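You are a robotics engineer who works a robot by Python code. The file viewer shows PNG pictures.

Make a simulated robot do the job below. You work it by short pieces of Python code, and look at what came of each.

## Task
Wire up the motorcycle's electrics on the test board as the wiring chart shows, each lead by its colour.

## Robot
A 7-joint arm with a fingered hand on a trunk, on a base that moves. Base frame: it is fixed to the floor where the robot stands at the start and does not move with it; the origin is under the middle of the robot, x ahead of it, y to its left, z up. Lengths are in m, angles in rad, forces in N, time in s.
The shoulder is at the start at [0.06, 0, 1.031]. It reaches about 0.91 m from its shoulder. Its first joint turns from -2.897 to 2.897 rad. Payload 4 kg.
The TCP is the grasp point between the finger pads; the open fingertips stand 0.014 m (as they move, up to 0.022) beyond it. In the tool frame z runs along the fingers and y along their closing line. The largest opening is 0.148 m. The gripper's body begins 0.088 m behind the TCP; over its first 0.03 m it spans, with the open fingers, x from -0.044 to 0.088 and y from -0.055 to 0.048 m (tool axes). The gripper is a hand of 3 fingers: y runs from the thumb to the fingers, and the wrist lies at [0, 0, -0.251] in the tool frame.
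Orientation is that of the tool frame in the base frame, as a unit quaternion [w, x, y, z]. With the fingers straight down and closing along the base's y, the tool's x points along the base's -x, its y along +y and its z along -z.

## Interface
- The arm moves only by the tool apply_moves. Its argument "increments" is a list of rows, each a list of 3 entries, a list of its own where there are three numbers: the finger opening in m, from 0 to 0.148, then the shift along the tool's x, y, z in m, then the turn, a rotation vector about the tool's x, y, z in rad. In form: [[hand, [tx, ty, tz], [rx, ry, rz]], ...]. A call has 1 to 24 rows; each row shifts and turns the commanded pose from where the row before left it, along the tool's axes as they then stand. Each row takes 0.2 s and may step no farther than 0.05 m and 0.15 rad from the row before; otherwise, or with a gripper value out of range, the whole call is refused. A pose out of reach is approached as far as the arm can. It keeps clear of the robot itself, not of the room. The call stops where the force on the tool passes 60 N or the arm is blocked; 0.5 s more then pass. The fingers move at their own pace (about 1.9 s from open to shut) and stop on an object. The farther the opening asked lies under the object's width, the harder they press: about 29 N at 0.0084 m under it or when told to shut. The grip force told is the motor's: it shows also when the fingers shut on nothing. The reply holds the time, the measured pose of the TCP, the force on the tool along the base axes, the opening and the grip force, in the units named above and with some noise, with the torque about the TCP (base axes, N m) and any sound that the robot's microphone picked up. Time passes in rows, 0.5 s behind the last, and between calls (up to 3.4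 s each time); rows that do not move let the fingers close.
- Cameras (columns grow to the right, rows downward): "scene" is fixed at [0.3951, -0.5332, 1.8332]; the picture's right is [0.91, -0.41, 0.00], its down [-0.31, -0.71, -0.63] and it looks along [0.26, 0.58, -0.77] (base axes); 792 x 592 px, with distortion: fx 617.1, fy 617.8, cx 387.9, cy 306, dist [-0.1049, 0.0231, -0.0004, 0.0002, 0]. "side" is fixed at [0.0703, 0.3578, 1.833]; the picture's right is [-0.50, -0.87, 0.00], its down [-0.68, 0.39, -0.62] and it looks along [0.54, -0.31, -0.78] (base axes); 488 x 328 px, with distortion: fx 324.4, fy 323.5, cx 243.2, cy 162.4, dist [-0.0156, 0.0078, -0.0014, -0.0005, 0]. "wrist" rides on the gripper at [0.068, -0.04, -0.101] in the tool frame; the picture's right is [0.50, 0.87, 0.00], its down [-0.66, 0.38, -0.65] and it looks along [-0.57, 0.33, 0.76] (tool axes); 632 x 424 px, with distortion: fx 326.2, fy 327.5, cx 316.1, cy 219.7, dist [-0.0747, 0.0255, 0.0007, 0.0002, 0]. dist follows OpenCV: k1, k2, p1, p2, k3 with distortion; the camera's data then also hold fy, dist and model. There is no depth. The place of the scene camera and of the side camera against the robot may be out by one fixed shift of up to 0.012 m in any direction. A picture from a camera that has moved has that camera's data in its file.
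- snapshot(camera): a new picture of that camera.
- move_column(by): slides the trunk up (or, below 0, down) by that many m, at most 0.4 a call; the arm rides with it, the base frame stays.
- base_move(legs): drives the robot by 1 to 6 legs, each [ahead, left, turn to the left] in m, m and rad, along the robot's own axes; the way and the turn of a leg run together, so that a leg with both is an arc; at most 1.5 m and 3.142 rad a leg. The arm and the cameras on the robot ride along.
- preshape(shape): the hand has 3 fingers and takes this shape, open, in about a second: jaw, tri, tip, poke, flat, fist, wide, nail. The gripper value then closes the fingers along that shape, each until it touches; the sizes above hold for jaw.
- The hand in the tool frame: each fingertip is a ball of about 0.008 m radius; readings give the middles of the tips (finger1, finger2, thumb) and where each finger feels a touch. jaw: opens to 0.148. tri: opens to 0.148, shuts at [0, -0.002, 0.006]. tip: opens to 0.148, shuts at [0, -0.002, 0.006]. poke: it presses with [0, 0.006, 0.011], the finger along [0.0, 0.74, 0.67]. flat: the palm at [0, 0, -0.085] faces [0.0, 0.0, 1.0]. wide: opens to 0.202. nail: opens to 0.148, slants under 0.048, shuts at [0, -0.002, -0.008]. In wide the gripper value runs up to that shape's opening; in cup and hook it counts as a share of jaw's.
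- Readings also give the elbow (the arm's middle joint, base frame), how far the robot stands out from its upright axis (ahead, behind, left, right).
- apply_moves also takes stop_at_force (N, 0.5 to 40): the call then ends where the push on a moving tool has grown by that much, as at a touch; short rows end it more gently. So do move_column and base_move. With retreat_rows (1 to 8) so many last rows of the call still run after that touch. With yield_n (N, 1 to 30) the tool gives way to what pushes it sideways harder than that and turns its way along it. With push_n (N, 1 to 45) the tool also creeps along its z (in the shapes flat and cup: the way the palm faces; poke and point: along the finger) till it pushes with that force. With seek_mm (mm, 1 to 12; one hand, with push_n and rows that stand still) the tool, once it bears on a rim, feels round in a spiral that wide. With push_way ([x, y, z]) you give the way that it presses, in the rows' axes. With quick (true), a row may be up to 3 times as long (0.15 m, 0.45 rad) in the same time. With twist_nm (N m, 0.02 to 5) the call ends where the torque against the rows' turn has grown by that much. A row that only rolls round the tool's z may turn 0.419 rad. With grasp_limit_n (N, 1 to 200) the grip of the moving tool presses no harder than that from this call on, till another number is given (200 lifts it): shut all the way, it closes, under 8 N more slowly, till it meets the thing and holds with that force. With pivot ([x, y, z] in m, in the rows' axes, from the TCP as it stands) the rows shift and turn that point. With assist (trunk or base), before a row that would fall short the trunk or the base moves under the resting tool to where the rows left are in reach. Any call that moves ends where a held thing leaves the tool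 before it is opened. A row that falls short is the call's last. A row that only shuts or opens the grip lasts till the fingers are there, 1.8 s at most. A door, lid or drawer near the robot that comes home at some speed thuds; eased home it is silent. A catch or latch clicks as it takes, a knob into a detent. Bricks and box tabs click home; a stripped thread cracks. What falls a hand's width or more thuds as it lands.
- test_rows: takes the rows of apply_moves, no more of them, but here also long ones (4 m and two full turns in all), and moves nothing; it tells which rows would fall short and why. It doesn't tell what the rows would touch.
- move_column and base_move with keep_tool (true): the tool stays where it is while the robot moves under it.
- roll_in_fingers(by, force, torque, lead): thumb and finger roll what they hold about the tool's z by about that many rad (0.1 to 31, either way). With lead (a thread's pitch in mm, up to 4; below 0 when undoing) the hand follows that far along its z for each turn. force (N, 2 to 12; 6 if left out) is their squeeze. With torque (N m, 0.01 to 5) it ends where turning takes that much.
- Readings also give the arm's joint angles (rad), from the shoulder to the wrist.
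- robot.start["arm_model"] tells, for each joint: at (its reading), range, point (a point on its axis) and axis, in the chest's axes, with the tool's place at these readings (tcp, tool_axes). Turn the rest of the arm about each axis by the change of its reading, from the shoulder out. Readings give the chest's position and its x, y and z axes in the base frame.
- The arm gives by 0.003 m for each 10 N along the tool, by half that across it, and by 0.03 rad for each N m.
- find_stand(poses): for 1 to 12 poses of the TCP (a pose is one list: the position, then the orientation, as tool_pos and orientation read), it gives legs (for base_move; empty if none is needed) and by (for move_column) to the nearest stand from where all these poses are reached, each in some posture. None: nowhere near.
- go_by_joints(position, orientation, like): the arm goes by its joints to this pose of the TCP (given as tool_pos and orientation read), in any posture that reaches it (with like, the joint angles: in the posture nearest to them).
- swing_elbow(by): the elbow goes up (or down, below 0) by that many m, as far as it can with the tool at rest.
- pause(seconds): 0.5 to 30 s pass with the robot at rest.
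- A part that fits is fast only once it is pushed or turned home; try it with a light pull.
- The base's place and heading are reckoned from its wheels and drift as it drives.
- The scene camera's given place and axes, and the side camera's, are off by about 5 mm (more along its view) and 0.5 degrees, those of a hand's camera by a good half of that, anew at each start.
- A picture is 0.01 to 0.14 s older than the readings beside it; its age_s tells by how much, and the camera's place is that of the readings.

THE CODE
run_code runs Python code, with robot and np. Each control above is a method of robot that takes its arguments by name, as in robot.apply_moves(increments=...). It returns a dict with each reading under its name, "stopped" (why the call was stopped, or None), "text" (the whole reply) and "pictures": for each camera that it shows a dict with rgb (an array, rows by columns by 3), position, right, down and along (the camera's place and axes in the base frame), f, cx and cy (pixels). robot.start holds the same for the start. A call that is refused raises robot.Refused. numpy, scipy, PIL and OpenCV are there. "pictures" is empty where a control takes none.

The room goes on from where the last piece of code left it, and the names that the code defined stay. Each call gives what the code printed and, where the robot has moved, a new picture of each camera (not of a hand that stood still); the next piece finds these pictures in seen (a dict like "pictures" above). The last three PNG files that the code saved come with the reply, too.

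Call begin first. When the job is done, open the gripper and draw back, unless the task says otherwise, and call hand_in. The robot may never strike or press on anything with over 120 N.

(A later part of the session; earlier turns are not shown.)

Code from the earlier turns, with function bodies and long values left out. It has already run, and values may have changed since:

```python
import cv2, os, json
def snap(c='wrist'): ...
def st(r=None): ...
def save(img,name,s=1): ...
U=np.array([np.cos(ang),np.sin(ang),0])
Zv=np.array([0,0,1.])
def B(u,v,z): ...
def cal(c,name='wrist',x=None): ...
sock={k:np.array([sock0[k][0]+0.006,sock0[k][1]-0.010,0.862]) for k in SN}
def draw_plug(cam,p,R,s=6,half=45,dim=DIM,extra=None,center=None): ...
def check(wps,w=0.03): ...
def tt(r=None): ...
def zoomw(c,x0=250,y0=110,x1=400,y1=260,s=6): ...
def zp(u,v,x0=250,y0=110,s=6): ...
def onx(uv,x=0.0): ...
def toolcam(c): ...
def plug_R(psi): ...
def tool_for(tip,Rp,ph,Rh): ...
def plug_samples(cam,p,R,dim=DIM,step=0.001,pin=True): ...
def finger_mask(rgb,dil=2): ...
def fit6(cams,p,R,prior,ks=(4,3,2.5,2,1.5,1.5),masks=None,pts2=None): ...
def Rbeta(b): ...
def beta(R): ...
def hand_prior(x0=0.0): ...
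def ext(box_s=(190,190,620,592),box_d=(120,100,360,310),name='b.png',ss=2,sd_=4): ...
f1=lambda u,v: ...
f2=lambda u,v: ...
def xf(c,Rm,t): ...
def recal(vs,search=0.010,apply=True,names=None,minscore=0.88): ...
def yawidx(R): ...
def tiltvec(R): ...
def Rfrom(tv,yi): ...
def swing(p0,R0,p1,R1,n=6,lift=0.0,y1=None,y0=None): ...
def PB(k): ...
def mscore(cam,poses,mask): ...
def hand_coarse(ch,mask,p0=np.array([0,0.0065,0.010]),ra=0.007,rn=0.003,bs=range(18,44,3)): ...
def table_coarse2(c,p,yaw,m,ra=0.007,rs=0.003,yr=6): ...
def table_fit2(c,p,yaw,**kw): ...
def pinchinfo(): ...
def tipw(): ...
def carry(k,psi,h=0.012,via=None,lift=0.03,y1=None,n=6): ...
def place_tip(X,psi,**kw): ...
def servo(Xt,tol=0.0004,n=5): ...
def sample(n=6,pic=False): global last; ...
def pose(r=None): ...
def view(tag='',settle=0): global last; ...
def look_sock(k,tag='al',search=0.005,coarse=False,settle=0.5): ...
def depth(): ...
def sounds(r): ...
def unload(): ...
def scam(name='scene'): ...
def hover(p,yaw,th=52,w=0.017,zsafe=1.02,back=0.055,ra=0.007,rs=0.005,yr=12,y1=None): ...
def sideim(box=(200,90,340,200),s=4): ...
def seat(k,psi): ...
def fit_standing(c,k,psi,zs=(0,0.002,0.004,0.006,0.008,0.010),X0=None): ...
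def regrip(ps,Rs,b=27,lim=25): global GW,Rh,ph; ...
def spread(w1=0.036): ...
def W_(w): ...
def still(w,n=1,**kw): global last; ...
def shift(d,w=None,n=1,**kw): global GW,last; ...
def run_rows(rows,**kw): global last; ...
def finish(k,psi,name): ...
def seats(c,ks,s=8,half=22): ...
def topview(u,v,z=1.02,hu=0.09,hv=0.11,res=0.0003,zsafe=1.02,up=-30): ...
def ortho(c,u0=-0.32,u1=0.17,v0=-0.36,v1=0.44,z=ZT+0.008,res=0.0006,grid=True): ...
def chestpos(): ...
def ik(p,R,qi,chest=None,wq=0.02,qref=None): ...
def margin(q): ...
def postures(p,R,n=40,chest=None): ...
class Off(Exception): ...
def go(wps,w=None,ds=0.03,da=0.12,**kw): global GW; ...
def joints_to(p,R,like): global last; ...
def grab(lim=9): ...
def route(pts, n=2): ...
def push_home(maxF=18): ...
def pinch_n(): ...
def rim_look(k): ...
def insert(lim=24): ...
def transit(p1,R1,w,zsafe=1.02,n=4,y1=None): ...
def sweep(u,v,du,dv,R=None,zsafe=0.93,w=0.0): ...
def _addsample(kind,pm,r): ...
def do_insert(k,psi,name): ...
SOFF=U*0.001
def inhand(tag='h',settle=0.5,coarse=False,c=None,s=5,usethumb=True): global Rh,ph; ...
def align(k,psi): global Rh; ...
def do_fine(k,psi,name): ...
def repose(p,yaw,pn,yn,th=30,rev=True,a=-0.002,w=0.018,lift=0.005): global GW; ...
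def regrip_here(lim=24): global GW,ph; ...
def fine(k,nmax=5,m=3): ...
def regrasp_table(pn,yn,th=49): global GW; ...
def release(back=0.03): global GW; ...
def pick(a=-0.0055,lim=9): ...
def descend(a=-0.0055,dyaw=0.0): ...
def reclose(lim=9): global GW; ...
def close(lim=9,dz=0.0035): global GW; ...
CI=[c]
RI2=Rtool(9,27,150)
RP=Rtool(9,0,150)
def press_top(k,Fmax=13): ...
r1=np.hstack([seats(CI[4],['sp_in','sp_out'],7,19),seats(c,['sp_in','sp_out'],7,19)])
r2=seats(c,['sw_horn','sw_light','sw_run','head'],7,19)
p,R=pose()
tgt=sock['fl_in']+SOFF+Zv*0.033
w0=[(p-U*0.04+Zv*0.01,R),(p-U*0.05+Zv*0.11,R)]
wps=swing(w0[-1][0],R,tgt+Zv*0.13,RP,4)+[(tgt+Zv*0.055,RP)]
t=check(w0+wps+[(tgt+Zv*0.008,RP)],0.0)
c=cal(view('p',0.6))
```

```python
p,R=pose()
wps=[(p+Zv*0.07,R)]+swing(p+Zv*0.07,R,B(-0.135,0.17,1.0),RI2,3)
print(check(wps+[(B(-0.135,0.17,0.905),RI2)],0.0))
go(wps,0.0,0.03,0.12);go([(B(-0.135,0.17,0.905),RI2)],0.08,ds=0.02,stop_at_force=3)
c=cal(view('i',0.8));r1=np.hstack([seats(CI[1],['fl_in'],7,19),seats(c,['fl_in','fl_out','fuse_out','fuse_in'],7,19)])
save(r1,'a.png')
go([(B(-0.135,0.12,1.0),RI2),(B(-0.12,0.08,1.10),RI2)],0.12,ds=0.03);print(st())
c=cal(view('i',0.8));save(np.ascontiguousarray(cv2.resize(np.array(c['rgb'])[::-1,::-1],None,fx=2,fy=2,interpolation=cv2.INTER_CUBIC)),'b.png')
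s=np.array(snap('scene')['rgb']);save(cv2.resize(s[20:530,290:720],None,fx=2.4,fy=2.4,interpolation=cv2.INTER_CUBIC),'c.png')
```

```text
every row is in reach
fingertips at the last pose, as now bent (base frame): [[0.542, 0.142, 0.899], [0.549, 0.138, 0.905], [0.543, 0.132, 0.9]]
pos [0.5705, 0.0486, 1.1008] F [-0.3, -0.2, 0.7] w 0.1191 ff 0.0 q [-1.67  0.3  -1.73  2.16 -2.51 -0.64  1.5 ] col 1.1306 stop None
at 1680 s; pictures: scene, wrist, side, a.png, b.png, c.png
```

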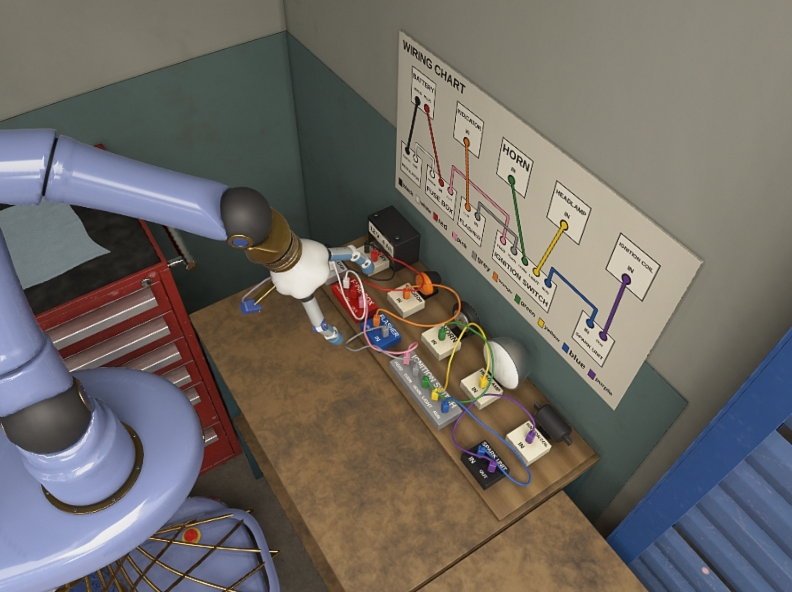

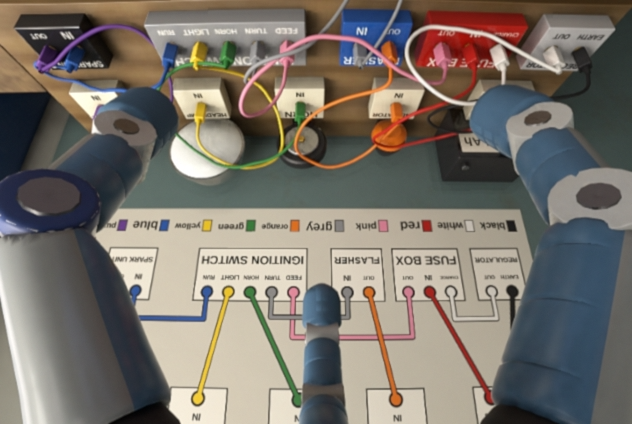

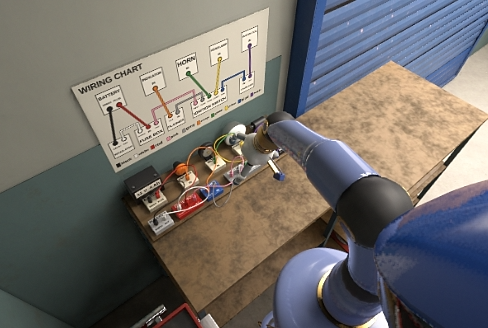

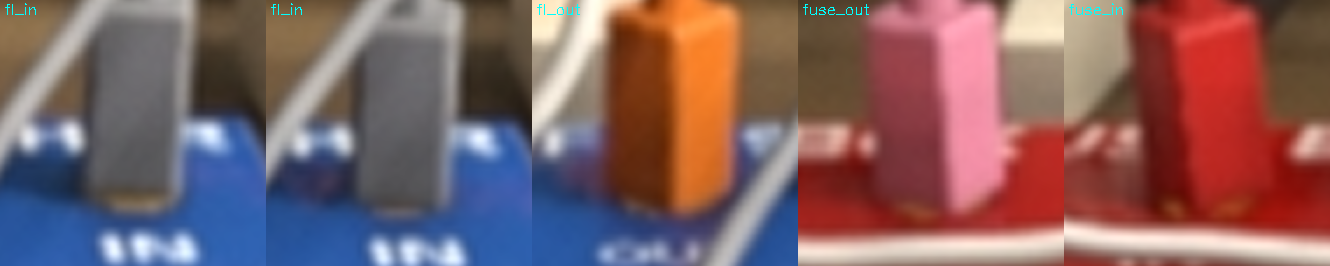

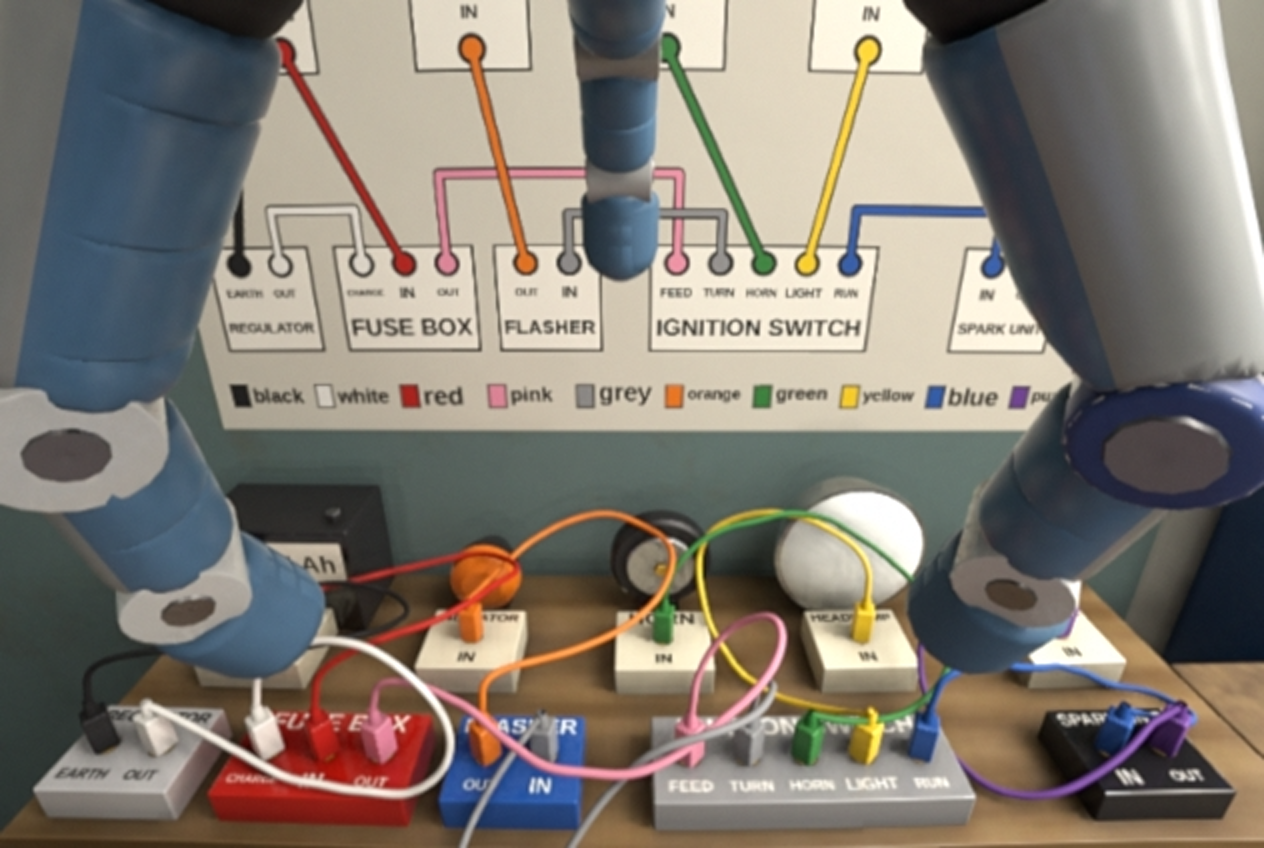

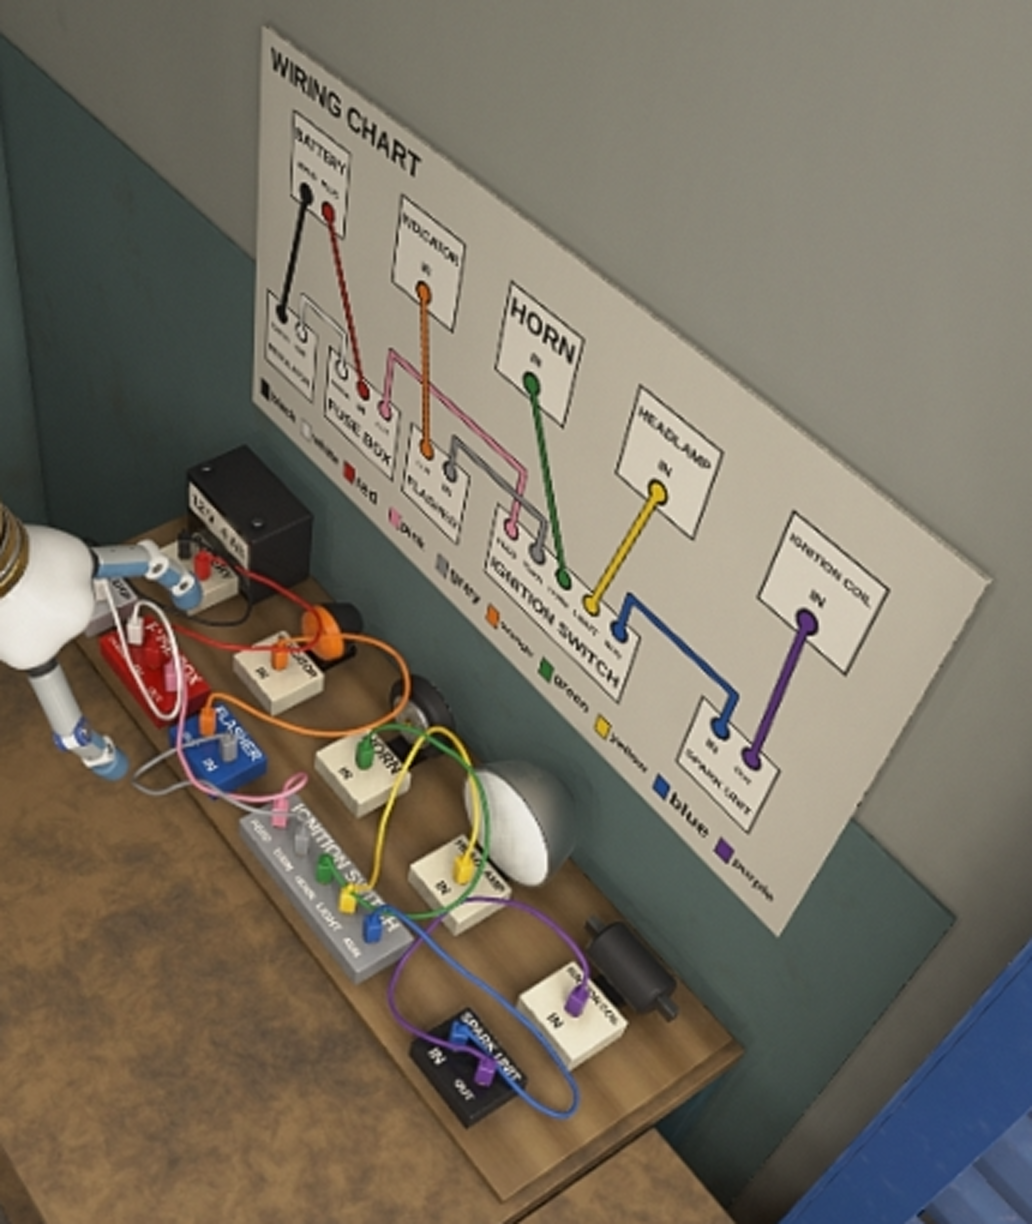

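```python
a=np.array(snap('scene')['rgb']).astype(float)
r=robot.pause(seconds=5);print(r['text'][:400])
b=np.array(snap('scene')['rgb']).astype(float)
d=cv2.GaussianBlur(np.abs(a-b).mean(2),(0,0),1.2)[200:520,340:600];print('max change',d.max())
```

```text
time: 1685.1
tool_pos: [0.5704, 0.0488, 1.1004]
orientation: [0.217, 0.177, 0.957, 0.077]
force: [0.1, 0.0, -0.1]
mean force: [-0.09, 0.02, -0.03]
moment: [0.02, 0.01, -0.02]
gripper_width: 0.1191
finger_force: 0.0
shape: tri
fingertips: [[0.0589, 0.0343, 0.0052], [-0.0592, 0.034, 0.0061], [0.0003, -0.0678, 0.0061]]
joint angles: [-1.667, 0.295, -1.726, 2.161, -2.51, -0.639, 1.499]
elbow: [0.1668,
max change 4.685737970030439
at 1685 s; pictures: scene, wrist, side
```

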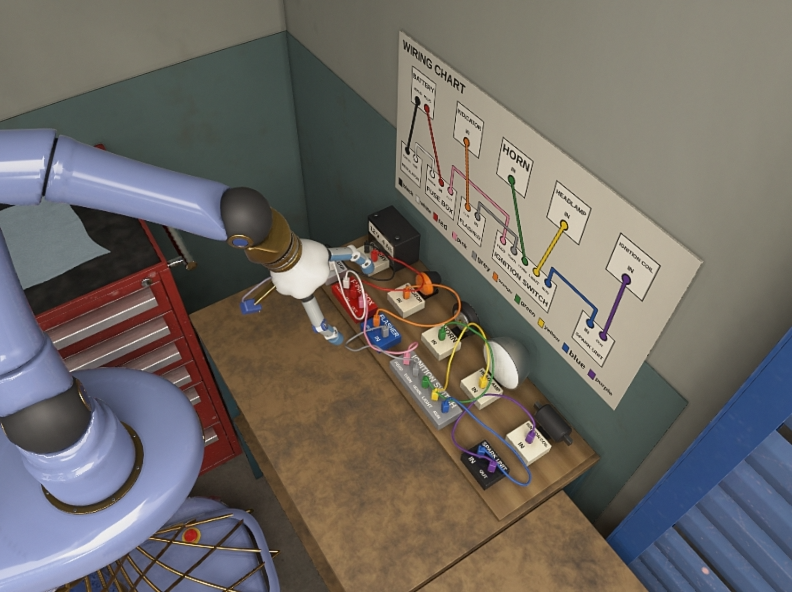

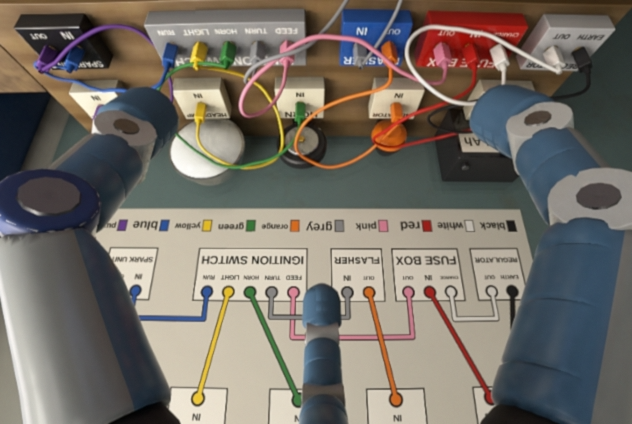

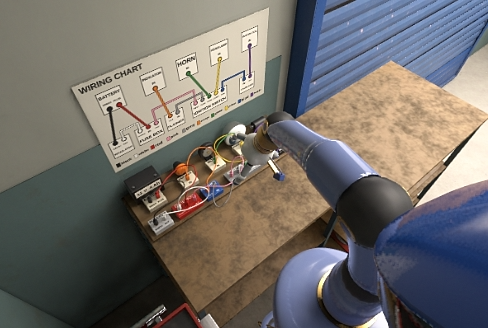

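Request:
hand_in()

```text
Handed in.
```

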